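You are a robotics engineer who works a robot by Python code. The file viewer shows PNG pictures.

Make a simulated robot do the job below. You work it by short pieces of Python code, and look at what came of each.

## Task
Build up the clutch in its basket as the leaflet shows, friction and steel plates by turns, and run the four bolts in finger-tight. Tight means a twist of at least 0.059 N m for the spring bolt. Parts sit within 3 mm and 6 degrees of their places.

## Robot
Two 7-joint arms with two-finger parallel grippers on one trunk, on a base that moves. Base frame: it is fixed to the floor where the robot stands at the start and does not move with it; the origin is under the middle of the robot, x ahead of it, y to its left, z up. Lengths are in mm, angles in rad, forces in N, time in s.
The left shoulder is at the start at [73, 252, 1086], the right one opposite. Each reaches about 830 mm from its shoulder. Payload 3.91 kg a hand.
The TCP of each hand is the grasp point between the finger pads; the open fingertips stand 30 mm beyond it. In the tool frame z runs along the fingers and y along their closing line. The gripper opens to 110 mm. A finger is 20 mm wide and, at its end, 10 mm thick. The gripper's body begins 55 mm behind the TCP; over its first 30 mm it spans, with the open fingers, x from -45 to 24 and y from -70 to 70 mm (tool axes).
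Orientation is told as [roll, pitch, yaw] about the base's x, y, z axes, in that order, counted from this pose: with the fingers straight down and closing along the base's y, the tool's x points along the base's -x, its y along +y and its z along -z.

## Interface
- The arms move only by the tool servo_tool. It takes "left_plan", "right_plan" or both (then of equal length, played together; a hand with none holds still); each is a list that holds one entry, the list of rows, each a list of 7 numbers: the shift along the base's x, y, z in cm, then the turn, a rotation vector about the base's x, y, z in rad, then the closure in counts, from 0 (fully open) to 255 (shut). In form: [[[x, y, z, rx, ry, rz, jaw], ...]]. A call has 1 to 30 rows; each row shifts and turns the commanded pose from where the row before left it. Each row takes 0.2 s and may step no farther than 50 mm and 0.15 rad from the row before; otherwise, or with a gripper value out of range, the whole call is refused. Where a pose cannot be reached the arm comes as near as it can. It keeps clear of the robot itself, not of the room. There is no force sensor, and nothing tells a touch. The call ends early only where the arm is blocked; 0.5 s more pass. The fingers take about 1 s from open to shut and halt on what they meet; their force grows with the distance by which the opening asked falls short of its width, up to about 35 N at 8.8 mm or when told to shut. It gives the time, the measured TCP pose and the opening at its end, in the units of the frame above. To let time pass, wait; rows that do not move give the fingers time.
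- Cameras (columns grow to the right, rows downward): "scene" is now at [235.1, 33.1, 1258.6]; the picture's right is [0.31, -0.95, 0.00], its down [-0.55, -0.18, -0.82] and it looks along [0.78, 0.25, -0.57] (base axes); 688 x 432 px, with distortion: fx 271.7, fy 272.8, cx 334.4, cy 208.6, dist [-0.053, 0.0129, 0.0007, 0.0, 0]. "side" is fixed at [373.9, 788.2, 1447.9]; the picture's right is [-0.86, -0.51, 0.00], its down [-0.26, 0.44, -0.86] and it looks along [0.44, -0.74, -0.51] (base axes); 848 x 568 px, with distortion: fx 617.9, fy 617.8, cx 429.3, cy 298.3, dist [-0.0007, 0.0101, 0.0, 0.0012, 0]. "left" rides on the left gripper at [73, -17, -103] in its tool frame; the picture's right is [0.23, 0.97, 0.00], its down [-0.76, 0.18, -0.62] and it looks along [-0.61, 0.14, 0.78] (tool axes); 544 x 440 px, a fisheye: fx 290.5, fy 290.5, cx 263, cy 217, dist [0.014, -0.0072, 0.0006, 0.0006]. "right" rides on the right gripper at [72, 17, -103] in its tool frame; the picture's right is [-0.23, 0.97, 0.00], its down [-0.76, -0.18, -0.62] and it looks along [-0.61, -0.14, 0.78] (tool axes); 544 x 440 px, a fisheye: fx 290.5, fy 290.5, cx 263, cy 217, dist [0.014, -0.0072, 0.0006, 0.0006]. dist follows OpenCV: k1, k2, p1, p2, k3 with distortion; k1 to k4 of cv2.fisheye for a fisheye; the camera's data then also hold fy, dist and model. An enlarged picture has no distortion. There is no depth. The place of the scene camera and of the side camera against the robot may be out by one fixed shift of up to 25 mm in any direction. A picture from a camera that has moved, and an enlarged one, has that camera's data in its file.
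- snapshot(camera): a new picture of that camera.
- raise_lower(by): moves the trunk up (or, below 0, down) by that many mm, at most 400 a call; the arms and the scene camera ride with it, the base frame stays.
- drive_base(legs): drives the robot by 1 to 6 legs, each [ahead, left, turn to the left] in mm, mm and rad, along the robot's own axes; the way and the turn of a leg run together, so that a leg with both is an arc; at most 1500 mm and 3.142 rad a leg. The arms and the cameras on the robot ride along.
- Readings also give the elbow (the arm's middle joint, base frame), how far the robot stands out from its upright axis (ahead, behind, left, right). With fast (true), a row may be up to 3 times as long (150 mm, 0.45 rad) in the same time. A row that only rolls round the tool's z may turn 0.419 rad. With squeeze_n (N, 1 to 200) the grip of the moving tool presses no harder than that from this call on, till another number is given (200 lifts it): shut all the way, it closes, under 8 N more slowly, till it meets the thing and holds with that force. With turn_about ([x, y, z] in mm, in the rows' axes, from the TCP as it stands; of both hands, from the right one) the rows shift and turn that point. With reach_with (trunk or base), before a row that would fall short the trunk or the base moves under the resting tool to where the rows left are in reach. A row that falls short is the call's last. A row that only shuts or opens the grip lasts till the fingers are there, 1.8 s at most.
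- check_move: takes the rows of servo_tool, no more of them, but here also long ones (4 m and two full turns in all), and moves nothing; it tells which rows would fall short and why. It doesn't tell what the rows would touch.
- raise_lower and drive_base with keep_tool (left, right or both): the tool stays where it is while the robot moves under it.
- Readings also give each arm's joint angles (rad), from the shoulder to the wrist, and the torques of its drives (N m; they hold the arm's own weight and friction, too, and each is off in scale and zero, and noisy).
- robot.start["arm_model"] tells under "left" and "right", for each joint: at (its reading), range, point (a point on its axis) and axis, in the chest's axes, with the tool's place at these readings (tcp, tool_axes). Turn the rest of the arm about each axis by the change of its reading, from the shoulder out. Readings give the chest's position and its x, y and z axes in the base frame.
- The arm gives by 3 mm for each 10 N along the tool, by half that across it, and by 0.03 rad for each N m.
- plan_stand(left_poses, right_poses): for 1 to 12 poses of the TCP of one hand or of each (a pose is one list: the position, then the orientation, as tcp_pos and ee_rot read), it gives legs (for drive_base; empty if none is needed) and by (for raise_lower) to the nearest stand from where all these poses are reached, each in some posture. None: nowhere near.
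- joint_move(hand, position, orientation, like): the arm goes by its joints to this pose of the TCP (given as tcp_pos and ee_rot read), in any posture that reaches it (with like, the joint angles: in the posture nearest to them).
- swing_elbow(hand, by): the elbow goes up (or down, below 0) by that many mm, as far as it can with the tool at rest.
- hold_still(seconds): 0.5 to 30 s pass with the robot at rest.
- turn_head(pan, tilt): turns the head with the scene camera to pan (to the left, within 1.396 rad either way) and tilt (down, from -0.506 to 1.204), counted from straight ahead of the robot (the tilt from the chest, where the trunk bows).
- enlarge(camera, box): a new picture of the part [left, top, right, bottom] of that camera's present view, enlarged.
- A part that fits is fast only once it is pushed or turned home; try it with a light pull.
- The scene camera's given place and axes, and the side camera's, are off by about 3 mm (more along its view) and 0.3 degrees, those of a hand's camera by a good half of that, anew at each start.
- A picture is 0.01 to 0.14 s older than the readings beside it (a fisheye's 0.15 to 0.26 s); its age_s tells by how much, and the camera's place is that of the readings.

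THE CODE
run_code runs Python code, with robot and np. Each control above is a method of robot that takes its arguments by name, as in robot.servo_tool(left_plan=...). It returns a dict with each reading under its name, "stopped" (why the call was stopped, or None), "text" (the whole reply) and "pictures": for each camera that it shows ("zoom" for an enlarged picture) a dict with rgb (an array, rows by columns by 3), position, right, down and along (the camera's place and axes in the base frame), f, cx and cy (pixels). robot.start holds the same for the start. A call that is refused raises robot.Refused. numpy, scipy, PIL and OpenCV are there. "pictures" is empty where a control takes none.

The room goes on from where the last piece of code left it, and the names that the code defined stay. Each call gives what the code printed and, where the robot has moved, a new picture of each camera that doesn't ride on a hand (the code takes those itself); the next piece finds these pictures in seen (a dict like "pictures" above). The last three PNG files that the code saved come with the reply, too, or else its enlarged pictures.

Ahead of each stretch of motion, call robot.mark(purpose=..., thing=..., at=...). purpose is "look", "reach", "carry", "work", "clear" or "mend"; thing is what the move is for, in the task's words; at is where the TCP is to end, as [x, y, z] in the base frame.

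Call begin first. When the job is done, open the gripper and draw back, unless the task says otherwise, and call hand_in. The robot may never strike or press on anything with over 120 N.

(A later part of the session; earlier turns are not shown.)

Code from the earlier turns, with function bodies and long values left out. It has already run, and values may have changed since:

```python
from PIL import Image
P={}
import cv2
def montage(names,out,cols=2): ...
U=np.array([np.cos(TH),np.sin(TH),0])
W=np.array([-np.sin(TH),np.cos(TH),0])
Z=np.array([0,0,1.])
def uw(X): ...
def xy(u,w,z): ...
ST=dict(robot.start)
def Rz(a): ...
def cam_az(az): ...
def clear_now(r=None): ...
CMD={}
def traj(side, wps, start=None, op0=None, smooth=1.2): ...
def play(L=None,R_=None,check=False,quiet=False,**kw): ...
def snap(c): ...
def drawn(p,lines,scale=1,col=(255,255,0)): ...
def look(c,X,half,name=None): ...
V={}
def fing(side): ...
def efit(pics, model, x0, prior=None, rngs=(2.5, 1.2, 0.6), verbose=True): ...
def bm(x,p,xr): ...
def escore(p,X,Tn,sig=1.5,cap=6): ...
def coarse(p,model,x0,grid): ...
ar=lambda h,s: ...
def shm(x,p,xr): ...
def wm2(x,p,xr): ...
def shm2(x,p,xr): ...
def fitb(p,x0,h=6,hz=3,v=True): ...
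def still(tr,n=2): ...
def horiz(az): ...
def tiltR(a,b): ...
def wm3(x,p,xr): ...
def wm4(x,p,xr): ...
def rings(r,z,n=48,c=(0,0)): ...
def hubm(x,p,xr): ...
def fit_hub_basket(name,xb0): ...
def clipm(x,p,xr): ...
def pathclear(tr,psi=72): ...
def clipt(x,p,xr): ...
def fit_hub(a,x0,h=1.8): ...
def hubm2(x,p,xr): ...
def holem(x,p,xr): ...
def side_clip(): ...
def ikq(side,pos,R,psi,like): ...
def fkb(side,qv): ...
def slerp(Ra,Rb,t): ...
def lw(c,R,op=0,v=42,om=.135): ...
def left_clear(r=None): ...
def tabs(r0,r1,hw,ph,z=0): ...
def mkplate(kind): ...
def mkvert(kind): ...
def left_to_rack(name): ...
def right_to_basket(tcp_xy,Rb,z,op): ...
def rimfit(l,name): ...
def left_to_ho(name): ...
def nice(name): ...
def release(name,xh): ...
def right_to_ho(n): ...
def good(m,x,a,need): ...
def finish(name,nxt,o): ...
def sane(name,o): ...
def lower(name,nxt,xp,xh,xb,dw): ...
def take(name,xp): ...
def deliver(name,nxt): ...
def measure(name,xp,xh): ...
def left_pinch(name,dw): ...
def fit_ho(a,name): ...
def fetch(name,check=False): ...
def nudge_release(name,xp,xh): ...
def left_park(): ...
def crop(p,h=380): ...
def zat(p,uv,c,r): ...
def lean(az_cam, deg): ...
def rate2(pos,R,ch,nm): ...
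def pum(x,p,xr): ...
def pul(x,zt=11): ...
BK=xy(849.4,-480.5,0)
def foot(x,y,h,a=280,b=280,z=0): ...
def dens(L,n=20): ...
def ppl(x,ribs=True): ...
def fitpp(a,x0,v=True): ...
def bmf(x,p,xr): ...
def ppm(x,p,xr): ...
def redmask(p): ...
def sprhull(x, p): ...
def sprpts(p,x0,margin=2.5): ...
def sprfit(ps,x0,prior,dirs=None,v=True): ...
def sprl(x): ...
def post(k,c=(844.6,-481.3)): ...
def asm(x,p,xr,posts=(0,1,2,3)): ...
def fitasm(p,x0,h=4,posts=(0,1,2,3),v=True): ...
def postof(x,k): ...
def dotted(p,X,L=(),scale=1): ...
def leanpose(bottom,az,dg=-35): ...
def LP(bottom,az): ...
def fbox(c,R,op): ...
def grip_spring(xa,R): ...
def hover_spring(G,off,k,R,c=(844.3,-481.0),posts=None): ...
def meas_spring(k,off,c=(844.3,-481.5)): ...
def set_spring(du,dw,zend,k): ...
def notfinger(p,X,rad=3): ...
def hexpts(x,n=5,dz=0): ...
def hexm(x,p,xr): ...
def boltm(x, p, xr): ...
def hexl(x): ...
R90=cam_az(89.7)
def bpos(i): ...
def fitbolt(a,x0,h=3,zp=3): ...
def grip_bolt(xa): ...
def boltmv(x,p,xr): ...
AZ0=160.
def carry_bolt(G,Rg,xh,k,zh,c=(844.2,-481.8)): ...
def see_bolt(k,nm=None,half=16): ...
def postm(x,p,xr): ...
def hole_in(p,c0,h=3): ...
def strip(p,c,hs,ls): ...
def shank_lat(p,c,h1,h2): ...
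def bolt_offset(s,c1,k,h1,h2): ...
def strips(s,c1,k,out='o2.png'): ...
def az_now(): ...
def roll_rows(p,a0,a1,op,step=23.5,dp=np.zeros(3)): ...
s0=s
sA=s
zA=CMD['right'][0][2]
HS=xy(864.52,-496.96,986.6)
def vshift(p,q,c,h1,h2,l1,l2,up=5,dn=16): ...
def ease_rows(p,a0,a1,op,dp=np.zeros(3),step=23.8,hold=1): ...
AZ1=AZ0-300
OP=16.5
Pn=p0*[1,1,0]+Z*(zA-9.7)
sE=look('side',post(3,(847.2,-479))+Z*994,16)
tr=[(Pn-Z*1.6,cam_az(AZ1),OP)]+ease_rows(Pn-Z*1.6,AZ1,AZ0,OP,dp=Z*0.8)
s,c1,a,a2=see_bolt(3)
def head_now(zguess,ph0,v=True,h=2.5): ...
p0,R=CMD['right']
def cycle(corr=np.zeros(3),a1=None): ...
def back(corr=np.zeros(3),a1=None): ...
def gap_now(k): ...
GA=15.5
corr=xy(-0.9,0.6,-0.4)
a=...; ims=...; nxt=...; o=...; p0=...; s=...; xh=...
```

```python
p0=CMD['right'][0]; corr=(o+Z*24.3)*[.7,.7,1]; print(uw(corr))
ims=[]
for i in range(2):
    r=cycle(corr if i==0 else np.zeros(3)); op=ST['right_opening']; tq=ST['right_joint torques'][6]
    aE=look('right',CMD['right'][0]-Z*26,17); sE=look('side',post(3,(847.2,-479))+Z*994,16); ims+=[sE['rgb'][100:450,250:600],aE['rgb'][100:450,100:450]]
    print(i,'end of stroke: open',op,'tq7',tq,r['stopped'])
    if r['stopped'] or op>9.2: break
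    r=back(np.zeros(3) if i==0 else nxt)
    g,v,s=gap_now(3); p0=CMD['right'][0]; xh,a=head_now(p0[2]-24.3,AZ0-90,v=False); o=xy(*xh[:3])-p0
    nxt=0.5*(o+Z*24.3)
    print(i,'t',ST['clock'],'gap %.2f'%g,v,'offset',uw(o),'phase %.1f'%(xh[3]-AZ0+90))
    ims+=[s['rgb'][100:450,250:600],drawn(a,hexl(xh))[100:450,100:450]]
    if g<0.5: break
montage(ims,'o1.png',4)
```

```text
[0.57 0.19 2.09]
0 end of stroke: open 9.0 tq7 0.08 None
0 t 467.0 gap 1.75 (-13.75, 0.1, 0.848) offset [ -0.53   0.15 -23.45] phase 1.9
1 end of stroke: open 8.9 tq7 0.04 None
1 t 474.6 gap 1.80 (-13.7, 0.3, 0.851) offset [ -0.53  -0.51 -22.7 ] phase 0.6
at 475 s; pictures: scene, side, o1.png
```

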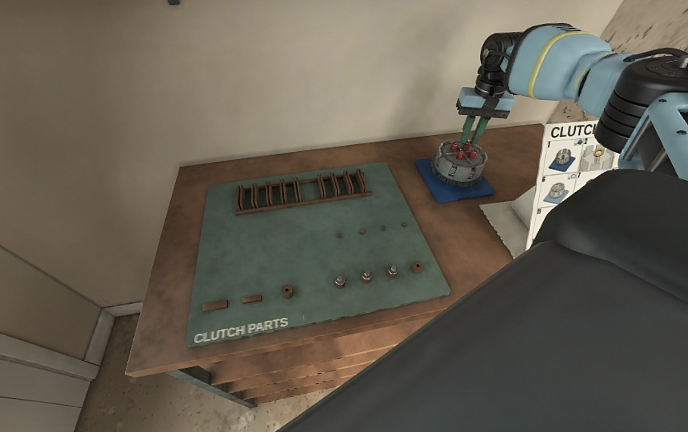

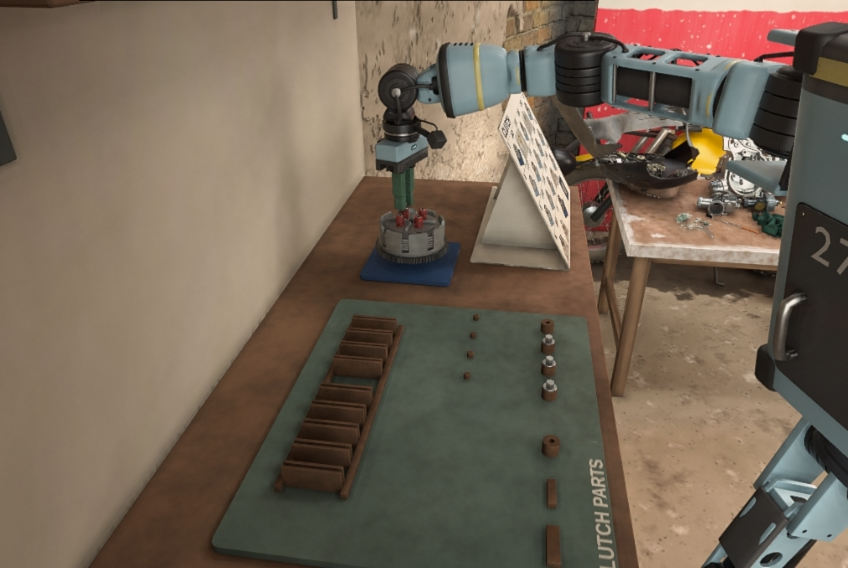

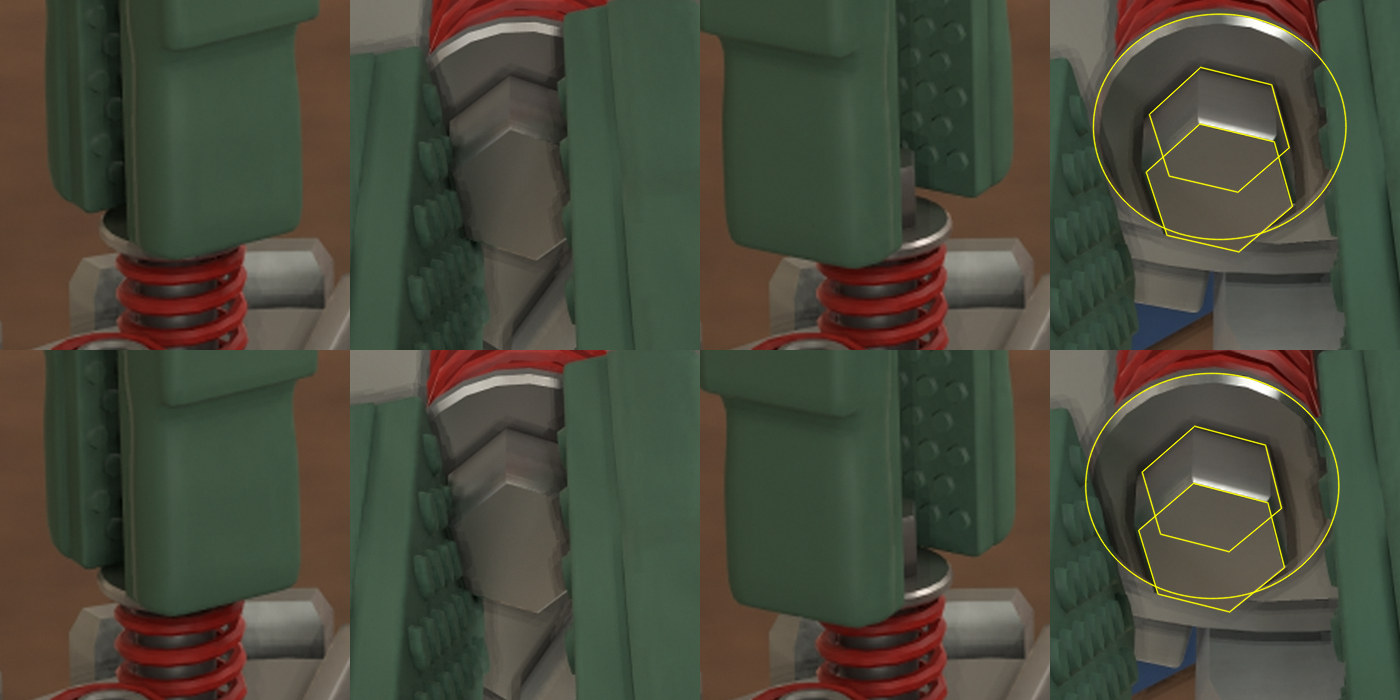

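```python
p0,R=CMD['right']; p=p0+(o+Z*24.0)*[.7,.7,1]
print('before: phase %.1f'%xh[3])
r=play(R_=still([(p,R,OP),(p,R,0),(p,cam_az(AZ0-12),0),(p,cam_az(AZ0-25),0)],2)); print(ST['right_joint torques'])
a=look('right',p-Z*26,17); s=look('side',post(3,(847.2,-479))+Z*990,16); c1=look('scene',post(3,(848.5,-481))+Z*990,20)
best=[]
for ph in (70,65,60,55,50,45):
    x=coarse(a,boltmv,[*uw(p)[:2],p[2]-24,ph,9.35,9.44,8.55],{0:ar(1.5,.3),1:ar(1.5,.3)}); best.append((round(escore(a,*boltmv(x,a,x)),1),ph,x))
print([b[:2] for b in best]); x=efit([a],boltmv,max(best,key=lambda b:b[0])[2],prior=[3,3,1,10,.03,.03,.05],rngs=(.7,.5,.4)); print(x)
montage([drawn(a,hexl(x)),s['rgb'],c1['rgb'],a['rgb']],'o1.png')
```

```text
before: phase 70.6
right t 476.1 uw [ 866.67 -500.01 1019.8 ] err [3.81 0.74 0.04] rot err(deg) [0.32 0.24 0.05] open 9.9 psi 78 q [1.834, 1.18, -1.847, 0.869, -1.408, 1.433, -2.334] leaf 33
[13.13, -0.89, 5.0, -2.0, -0.01, 0.33, 0.04]
[(np.float64(90.0), 70), (np.float64(91.7), 65), (np.float64(55.1), 60), (np.float64(44.0), 55), (np.float64(46.0), 50), (np.float64(30.0), 45)]
   fit right pts 15 found 15 inl 14 med 0.01
[ 862.57 -500.71  996.13   68.84    9.35    9.44    8.55]
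at 476 s; pictures: scene, side, o1.png
```

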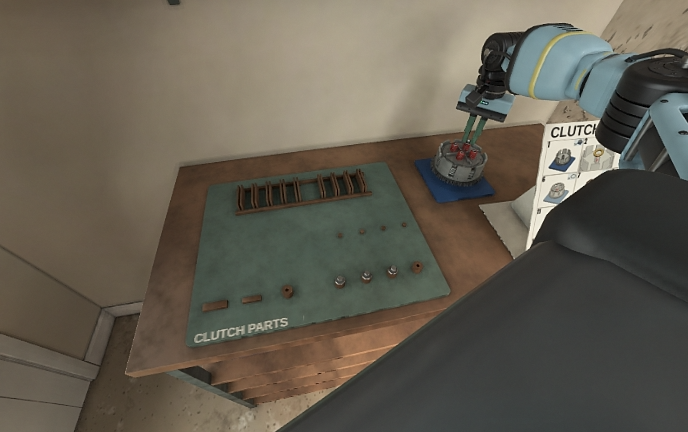

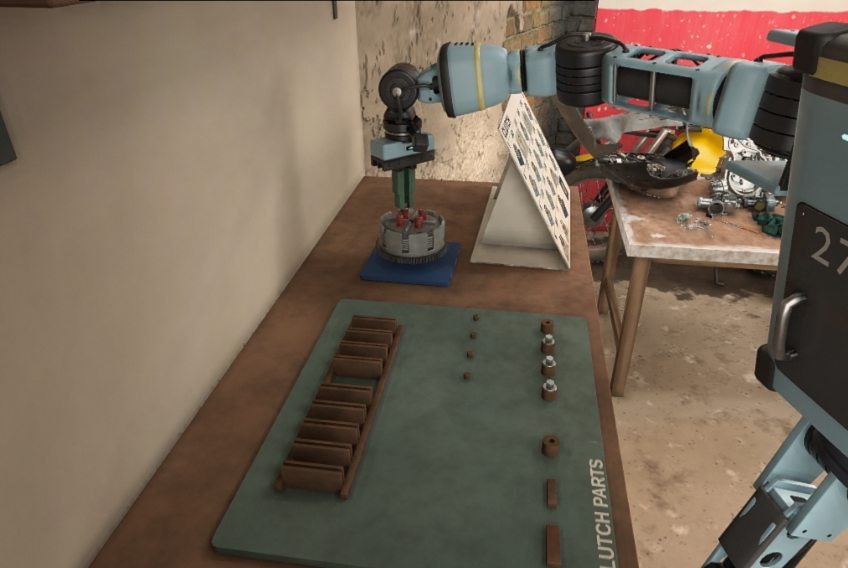

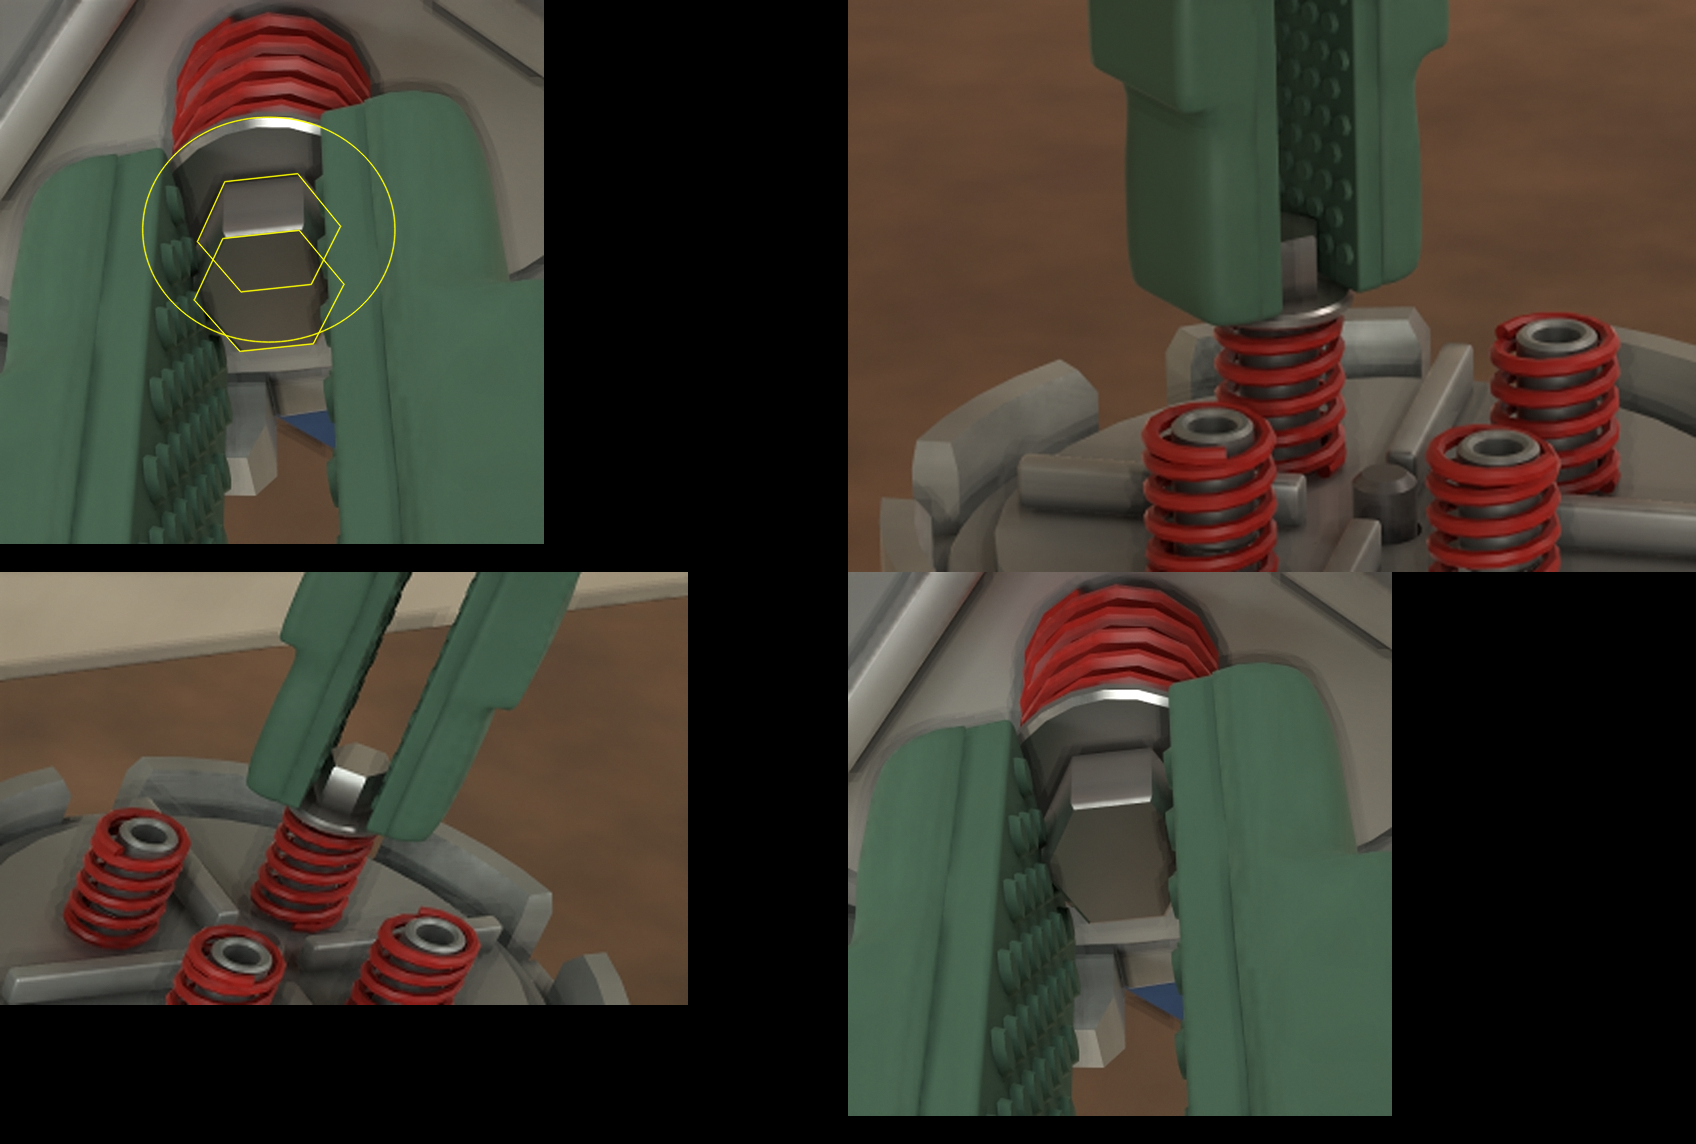

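```python
def fetch_bolt(i,az_from,mid=None):
    p0,R=CMD['right']; Bp=bpos(i)-W*1.2
    a_mid=az_from+(90-az_from)*0.45 if mid is None else mid
    tr=traj('right',[(p0+Z*16,R,20,14),(p0+Z*26+W*14-U*6,R,20,24),(xy(780,-330,1040),cam_az(a_mid),24,44),(Bp+Z*990+U*25-W*10,R90,24,44),(Bp+Z*965,R90,24,26),(Bp+Z*941,R90,24,14)],op0=20)
    print(len(tr),pathclear(tr,78))
    if not play(R_=[(p0,R,20)]+tr,check=True): return
    robot.mark(purpose='clear',thing='spring bolt',at=[float(v) for v in p0+Z*25])
    play(R_=[(p0,R,20)],quiet=True); print(ST['right_opening'])
    robot.mark(purpose='reach',thing='spring bolt',at=[float(v) for v in Bp+Z*937])
    play(R_=still(tr,2))
    a=look('right',Bp+Z*910,20); sb=look('side',BK+Z*982-U*2,20,'sdone'); cb=look('scene',BK+U*0+Z*982,40,'cdone')
    xa=fitbolt(a,[*uw(Bp)[:2],913.2,0,9.35,9.44,8.55]); print(xa)
    montage([drawn(a,hexl(xa)+fing('right')),sb['rgb'],cb['rgb']],'o1.png'); return xa
xa=fetch_bolt(2,135)
```

```text
15 [(37, 101), (51, 80), (58, 71), (77, 126), (97, 162), (116, 209), (103, 227), (95, 226)]
check 16 rows: every row is in reach
19.9
right t 480.2 uw [ 591.94 -205.04  939.7 ] err [ 3.86  2.12 -1.3 ] rot err(deg) [0.46 0.11 0.09] open 24.0 psi 77 q [1.838, 1.244, -2.066, 2.365, -1.878, 1.246, -0.051] leaf 95
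   fit right pts 71 found 71 inl 71 med 0.03
[ 589.24 -207.65  913.71    0.1     9.35    9.45    8.54]
at 480 s; pictures: scene, side, o1.png
```

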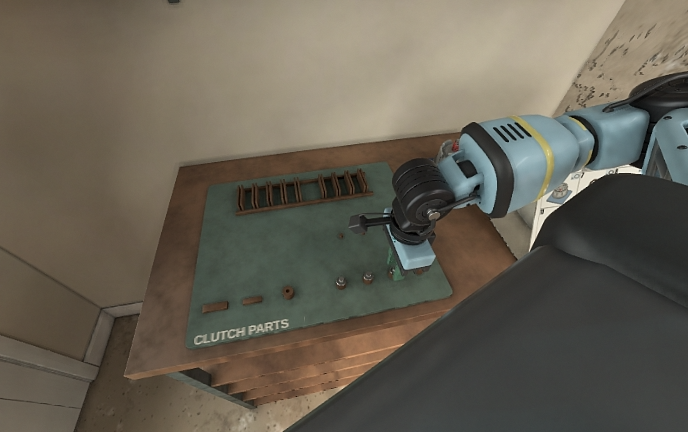

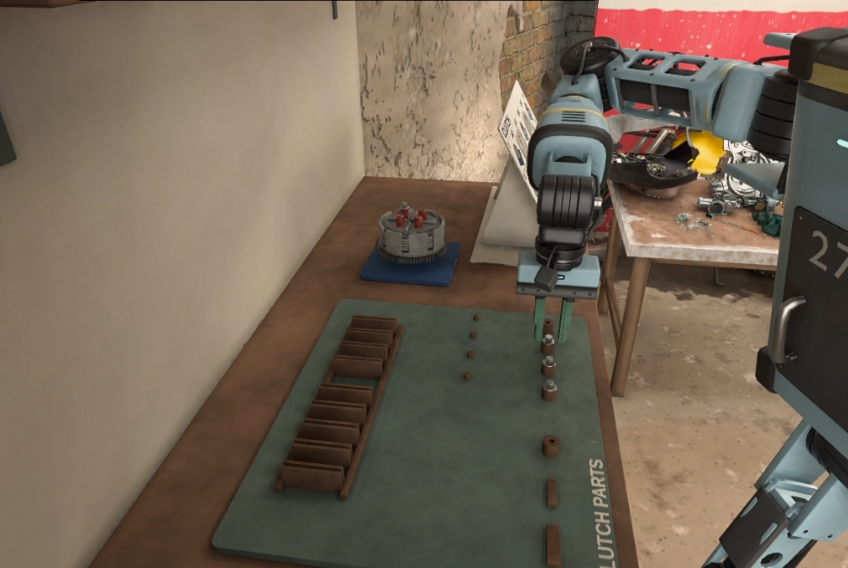

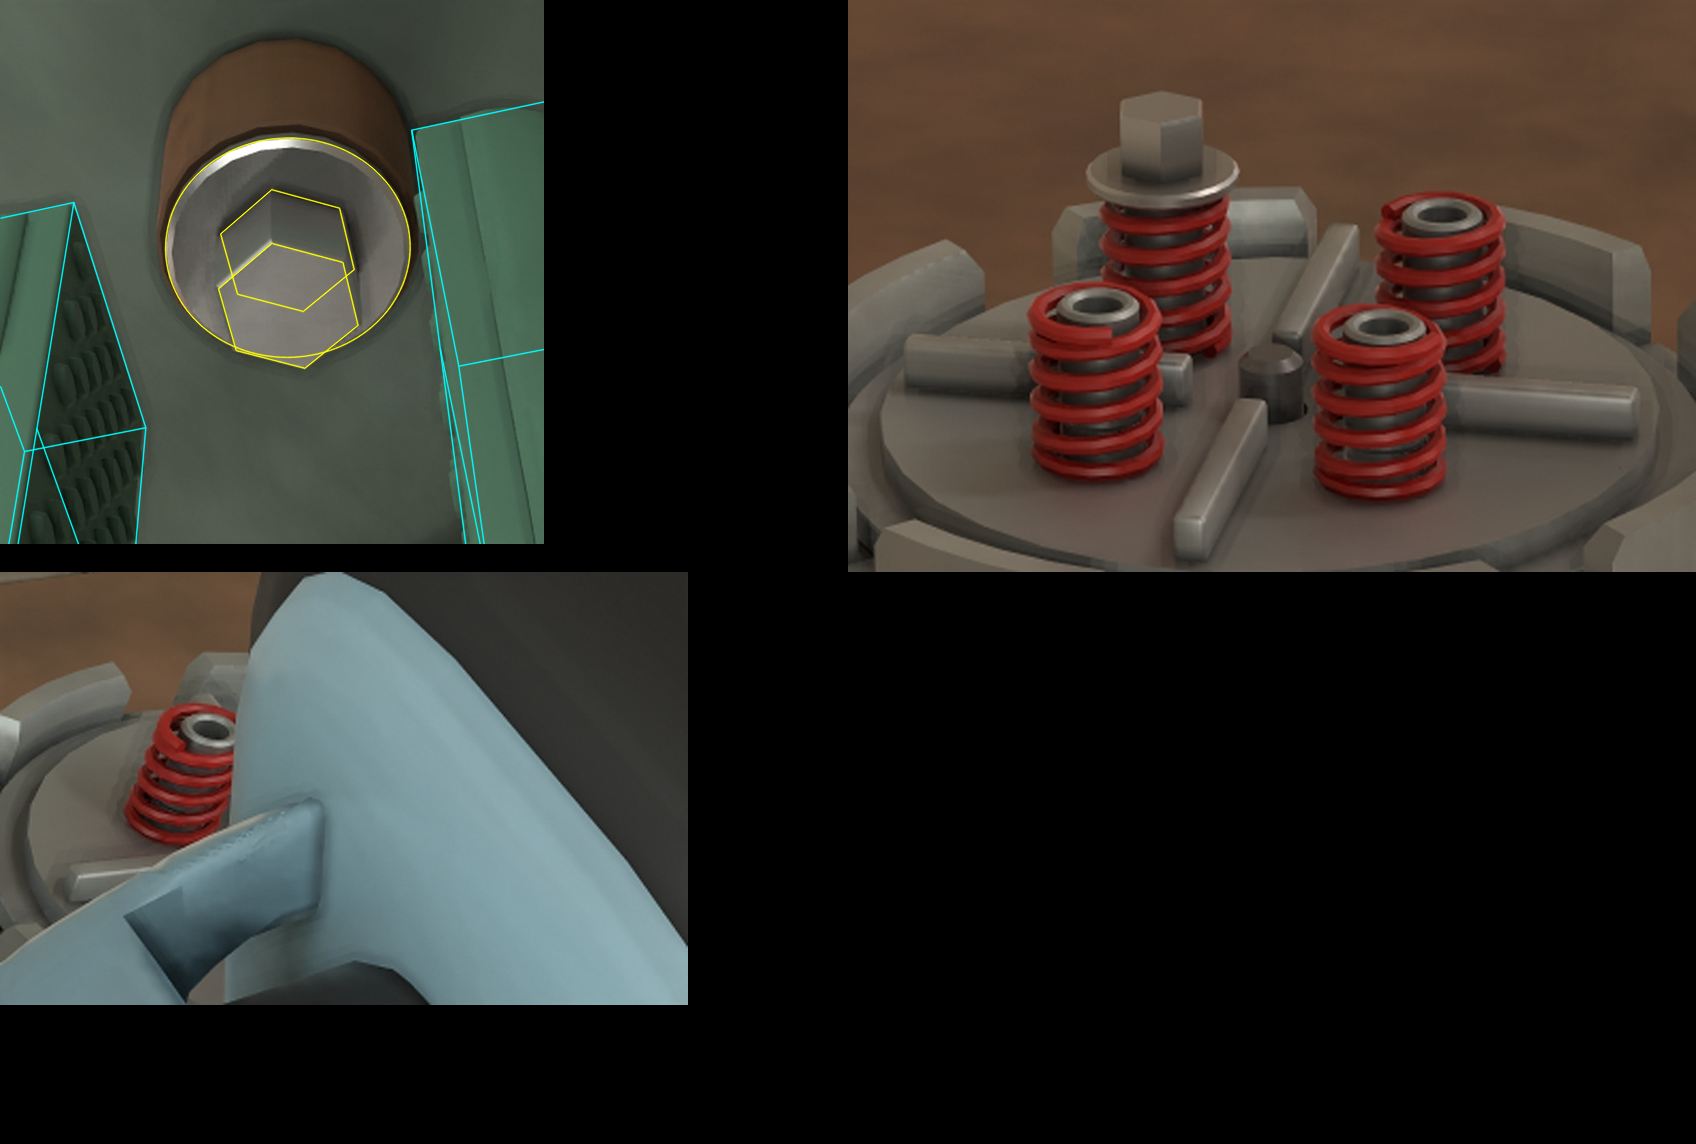

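```python
s=V['sdone']; hc=hole_in(s,[*uw(post(2,(847.2,-479)))[:2],986.6]); ha=hole_in(s,[*uw(post(0,(847.2,-479)))[:2],986.6]); hb_=hole_in(s,[*uw(post(1,(847.2,-479)))[:2],986.6]); hd=ha+hc-hb_; print(uw(hd),uw(HS))
x0=[*uw(hd)[:2],998,9,9.35,9.44,8.55]; x=coarse(s,boltm,x0,{2:ar(3,.2),0:ar(.6,.3)}); x=efit([s],boltm,x,prior=[1,.001,3,10,.05,.05,.1],rngs=(.6,.4)); print(x,'head top over post',x[2]-986.6)
Image.fromarray(cv2.resize(P['lf14']['rgb'][200:430,60:330],None,fx=3,fy=3,interpolation=cv2.INTER_CUBIC)).save('o1.png')
montage([P['lf2']['rgb'],P['lf3']['rgb'],P['lf4']['rgb'],P['lf_all']['rgb']],'o2.png')
rr=snap('right'); Image.fromarray(rr['rgb']).save('o3.png')
```

```text
[ 863.97 -497.49  986.6 ] [ 864.52 -496.96  986.6 ]
   fit side pts 70 found 65 inl 56 med 0.05
[ 863.99 -497.49  997.69    6.54    9.35    9.46    8.46] head top over post 11.085387202733159
at 480 s; pictures: o1.png, o2.png, o3.png
```

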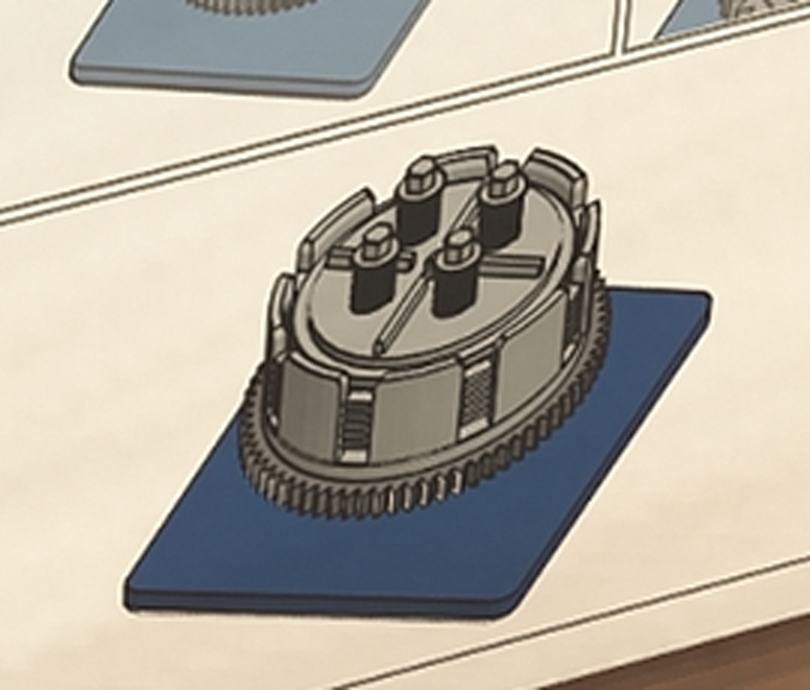

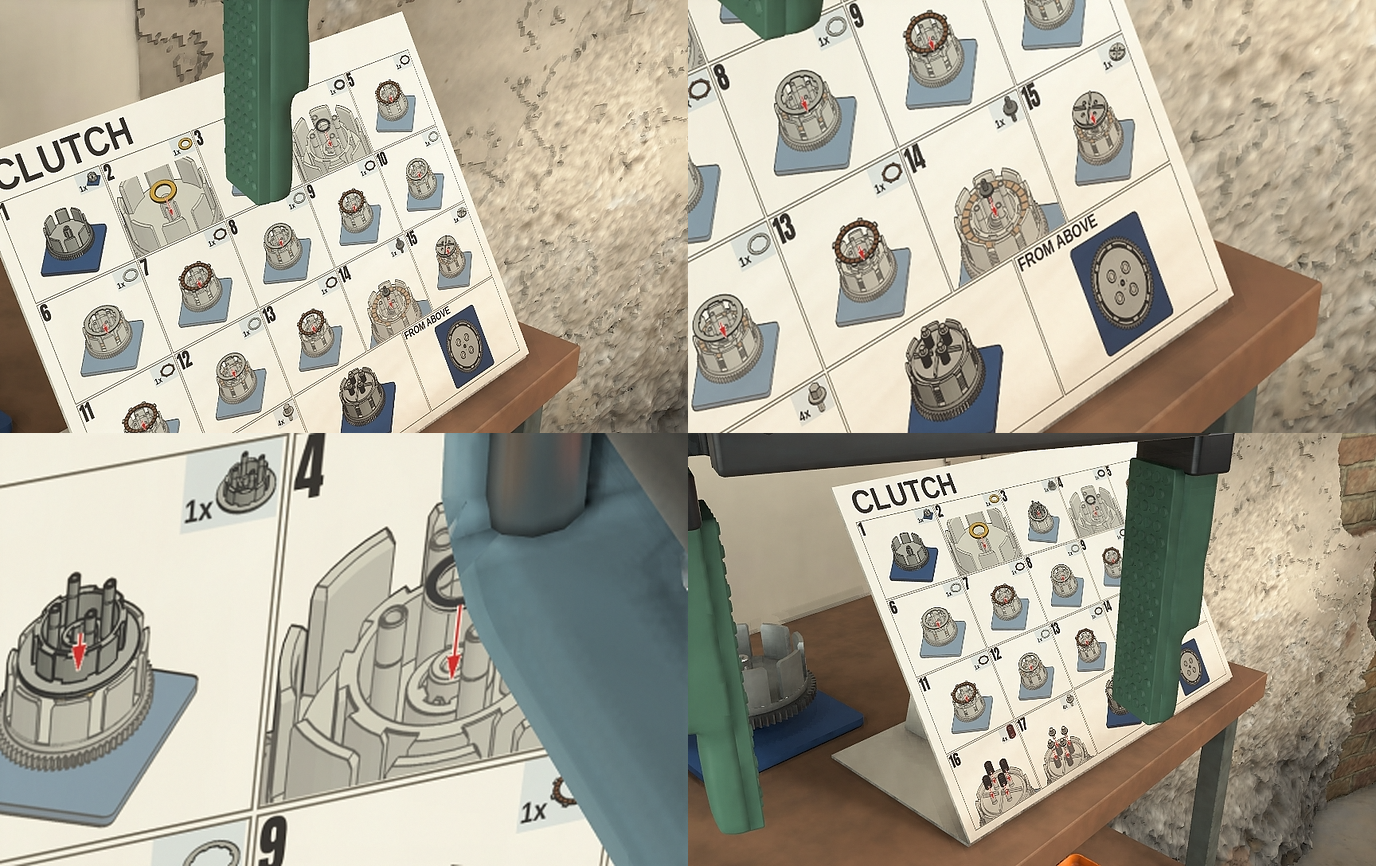

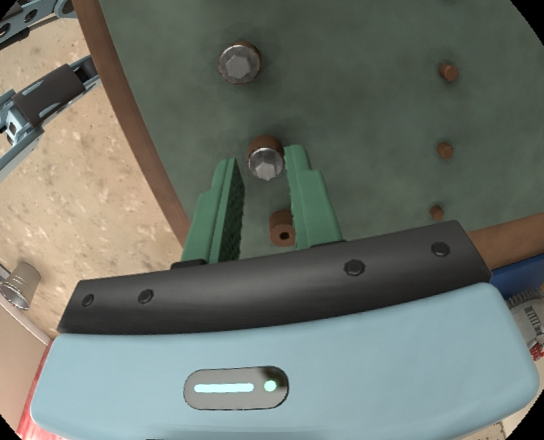

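```python
def grip_bolt(xa,dz=24.2):
    G=xy(xa[0],xa[1],xa[2]+dz); R=cam_az(90+xa[3])
    tr=still(traj('right',[(G,R,24,4)]),1)+[(G,R,0)]
    play(R_=still(tr,1),squeeze_n=200)
    a=look('right',G-Z*26,18)
    x=coarse(a,boltmv,xa,{0:ar(1,.25),1:ar(1.5,.25)})
    x=efit([a],boltmv,x,prior=[3,3,.3,10,.03,.03,.05],rngs=(.8,.6,.4)); print('in hand',x,'offset in tool',R.T@(xy(*x[:3])-G))
    return G,R,x
def post(k,c=(844.6,-481.3),ph=42.3):
    an=np.radians(ph+90*k); return xy(c[0]+25*np.cos(an),c[1]+25*np.sin(an),0)
G,Rg,xh=grip_bolt(xa)
if 8.3<ST['right_opening']<9.3:
    ot=carry_bolt(G,Rg,xh,1,1036.5,c=(844.9,-482.6))
    s,c1,a,a2=see_bolt(1)
    d=bolt_offset(s,c1,1,7,11); print('tip offset',uw(d))
```

```text
right t 481.7 uw [ 592.76 -207.    939.1 ] err [3.52 0.65 1.19] rot err(deg) [ 0.34 -0.06  0.09] open 8.6 psi 77 q [1.831, 1.246, -2.068, 2.358, -1.885, 1.241, -0.065] leaf 94
   fit right pts 24 found 24 inl 24 med 0.02
in hand [ 589.23 -206.82  913.74   -0.46    9.36    9.44    8.53] offset in tool [ 0.83 -0.01 24.17]
16 [(100, 161), (83, 115), (72, 85), (59, 72), (47, 70)]
check 16 rows: every row is in reach
right t 485.4 uw [ 832.  -465.4 1036. ] err [ 3.15 -1.01 -0.5 ] rot err(deg) [0.26 0.39 0.09] open 8.6 psi 82 q [1.962, 1.319, -1.883, 1.225, -1.477, 1.473, -2.548] leaf 38
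  hole [ 830.36 -460.71  986.6 ] lat 2.07 width 5.75 dir [-0.99 -0.17]
  hole [ 830.33 -462.55  985.5 ] lat 1.30 width 5.90 dir [-0.67 -0.75]
tip offset [-2.13  0.16  0.  ]
at 485 s; pictures: scene, side, o1.png, o2.png
```

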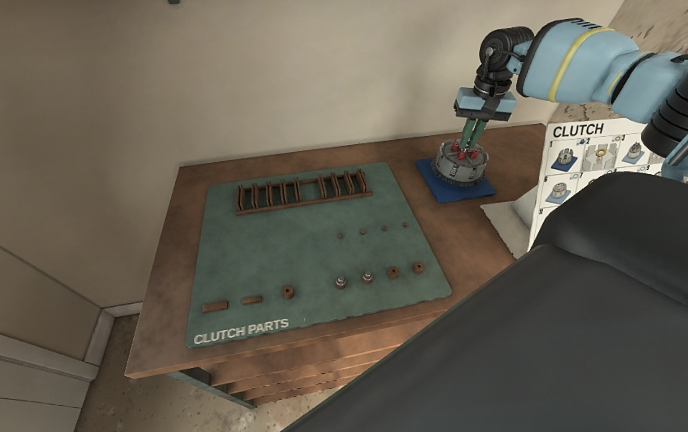

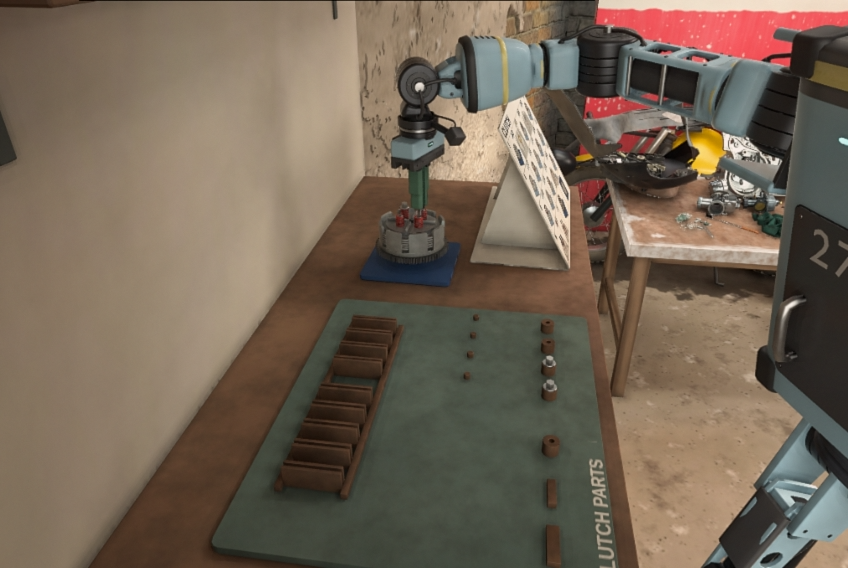

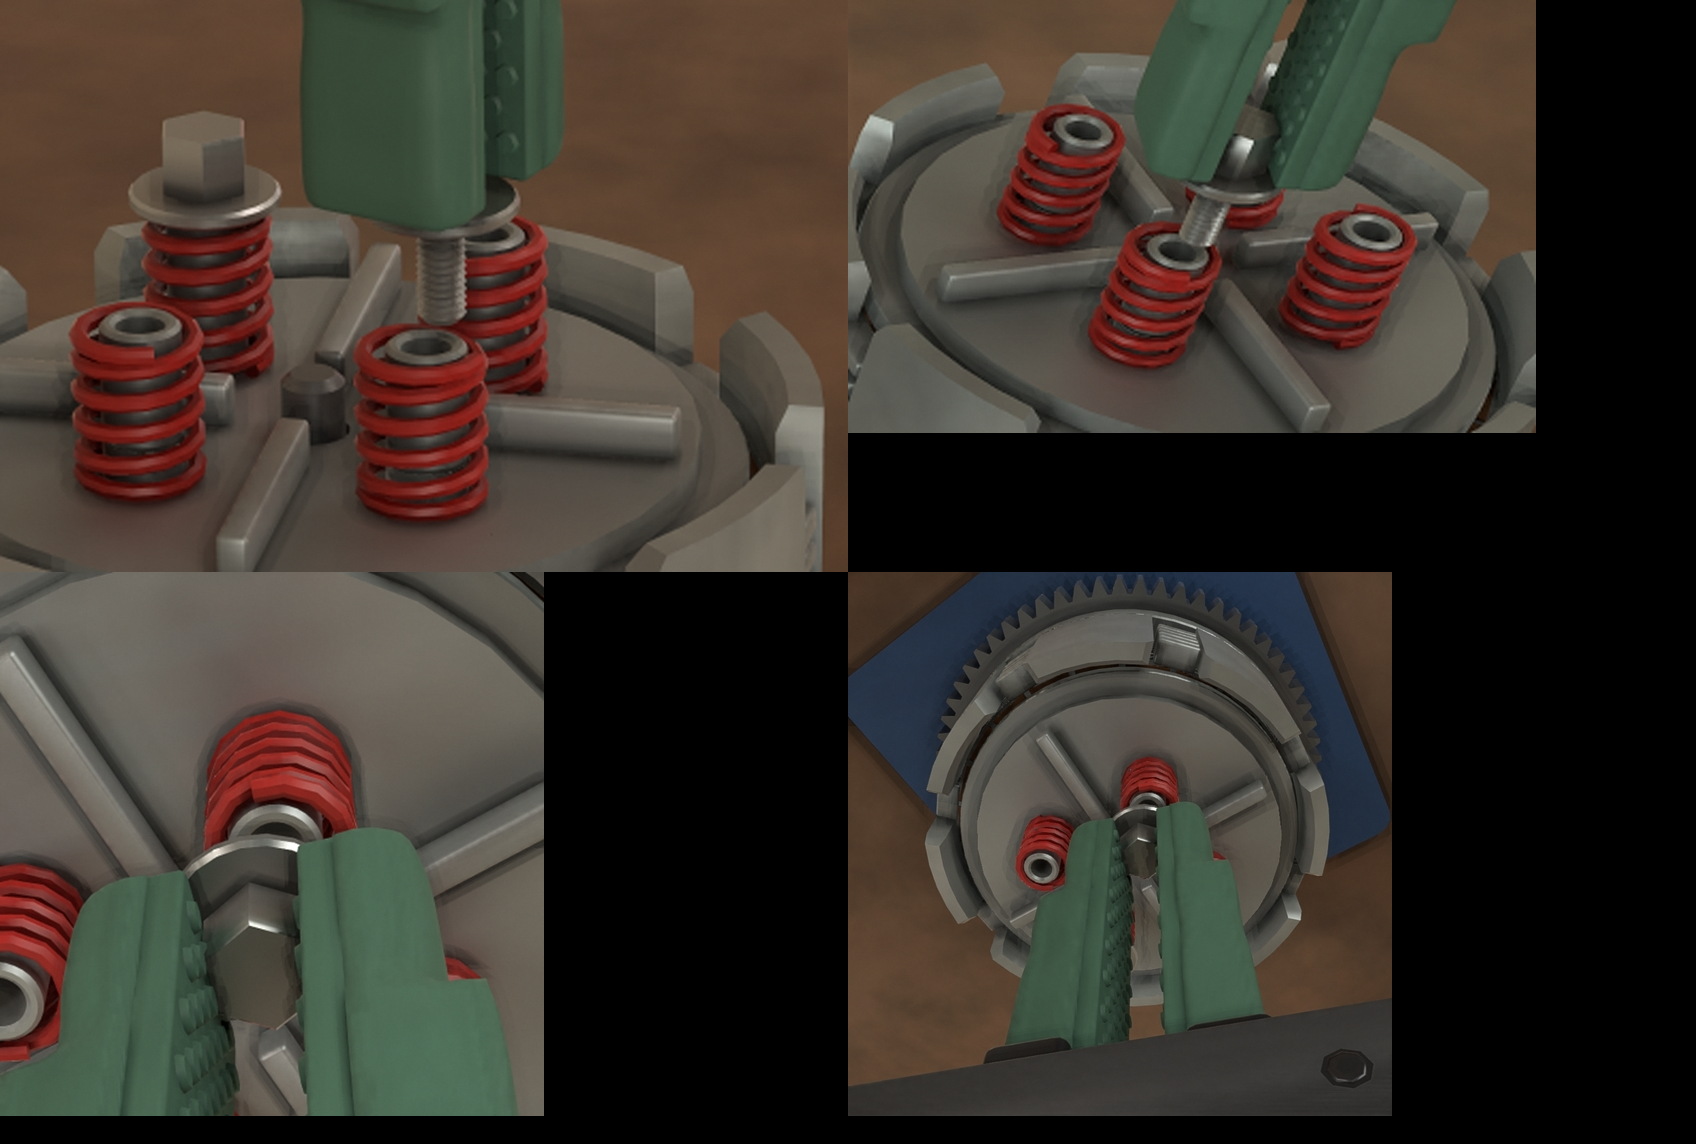

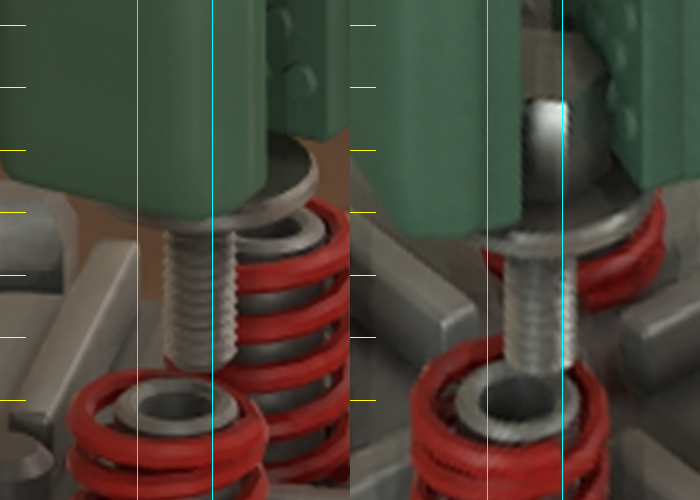

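```python
p0,R=CMD['right']; p1=p0+xy(2.05,-0.15,-1.7)
r=play(R_=still([(p1,R,0)],2))
s,c1,a,a2=see_bolt(1)
d=bolt_offset(s,c1,1,5,9); print('tip offset',uw(d))
```

```text
right t 486.1 uw [ 833.6  -462.81 1034.7 ] err [ 2.69  1.72 -0.1 ] rot err(deg) [0.32 0.37 0.09] open 8.6 psi 82 q [1.957, 1.311, -1.883, 1.213, -1.473, 1.47, -2.552] leaf 38
  hole [ 830.34 -460.68  986.6 ] lat 0.45 width 4.20 dir [-0.99 -0.17]
  hole [ 831.15 -462.7   985.5 ] lat 0.25 width 4.40 dir [-0.67 -0.75]
tip offset [-0.47  0.08  0.  ]
at 486 s; pictures: scene, side, o1.png, o2.png
```

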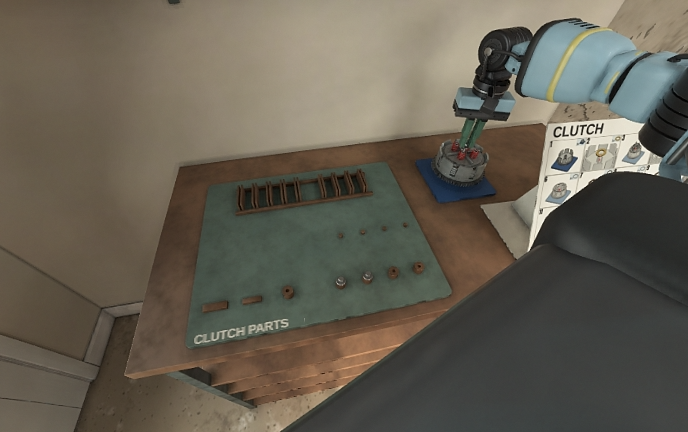

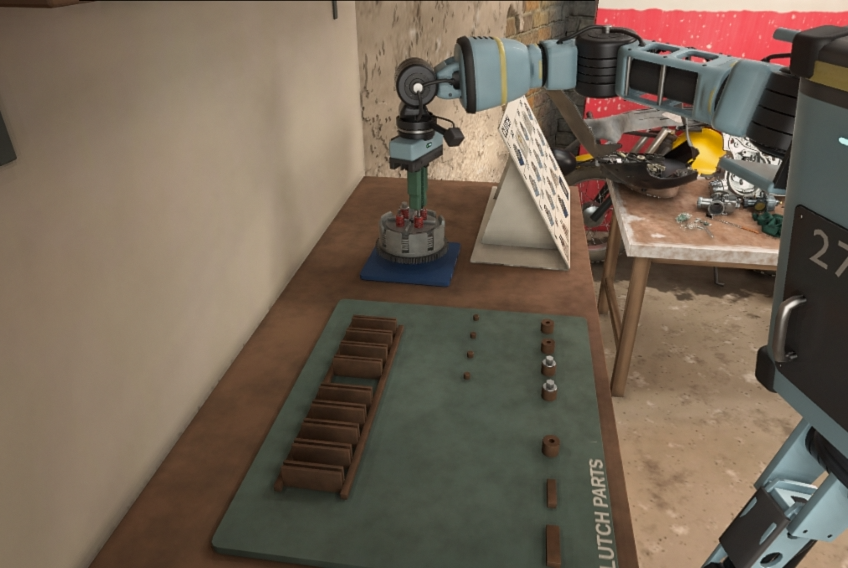

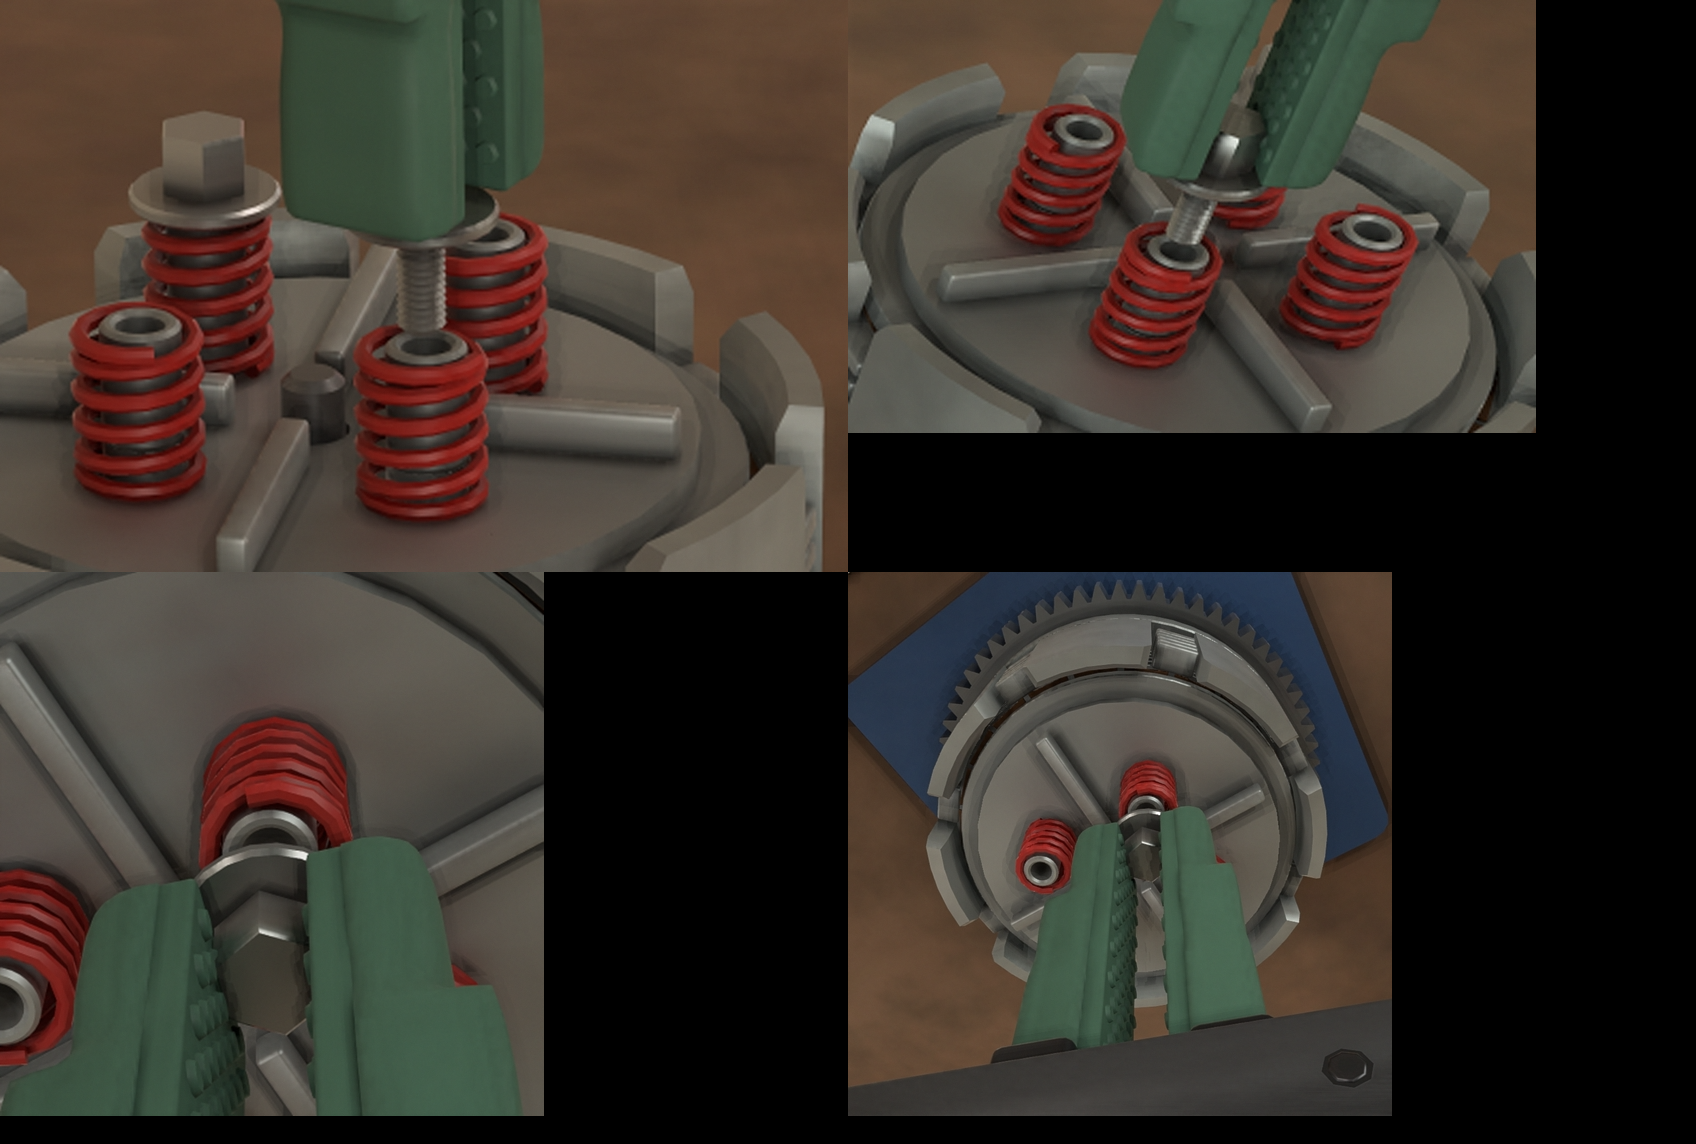

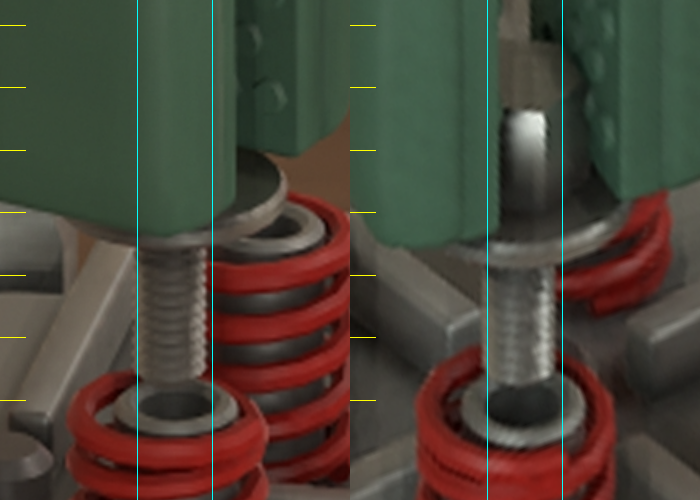

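```python
def insert(k,du,dw,htip,hs):
    global sA,zA,HS,GA,Pn
    sA=look('side',post(k,(847.2,-479))+Z*994,16); p0,R=CMD['right']; zA=p0[2]; HS=hs; GA=14+htip
    p1=p0+xy(du,dw,-min(1.0,htip/2)); Pn=p1*[1,1,0]+Z*(zA-htip-8.15); pe=Pn-Z*2.3
    robot.mark(purpose='work',thing='spring bolt',at=[float(v) for v in Pn-Z*4])
    play(R_=still([(p1,R,0)]+[(p1+(pe-p1)*t,R,0) for t in (.2,.45,.75,1)],2))
    s=look('side',post(k,(847.2,-479))+Z*994,16); c1=look('scene',post(k,(848.5,-481))+Z*992,22)
    print('commanded',round(CMD['right'][0][2]-zA,1),'expected',-(htip+8.15),'finger',vshift(sA,s,HS,26,42,-10,4),'flange',vshift(sA,s,HS,GA-2.5,GA+3,6,10))
    montage([s['rgb'],c1['rgb']],'o1.png')
insert(1,-0.4,-0.1,2.0,xy(830.34,-460.68,986.6))
```

```text
right t 487.6 uw [ 834.53 -462.65 1025.9 ] err [4.02 1.98 3.55] rot err(deg) [0.26 0.39 0.09] open 8.6 psi 81 q [1.93, 1.304, -1.885, 1.203, -1.466, 1.443, -2.557] leaf 31
commanded -12.5 expected -10.15 finger (-10.5, -0.1, 0.992) flange (-10.2, 0.0, 0.979)
at 488 s; pictures: scene, side, o1.png
```

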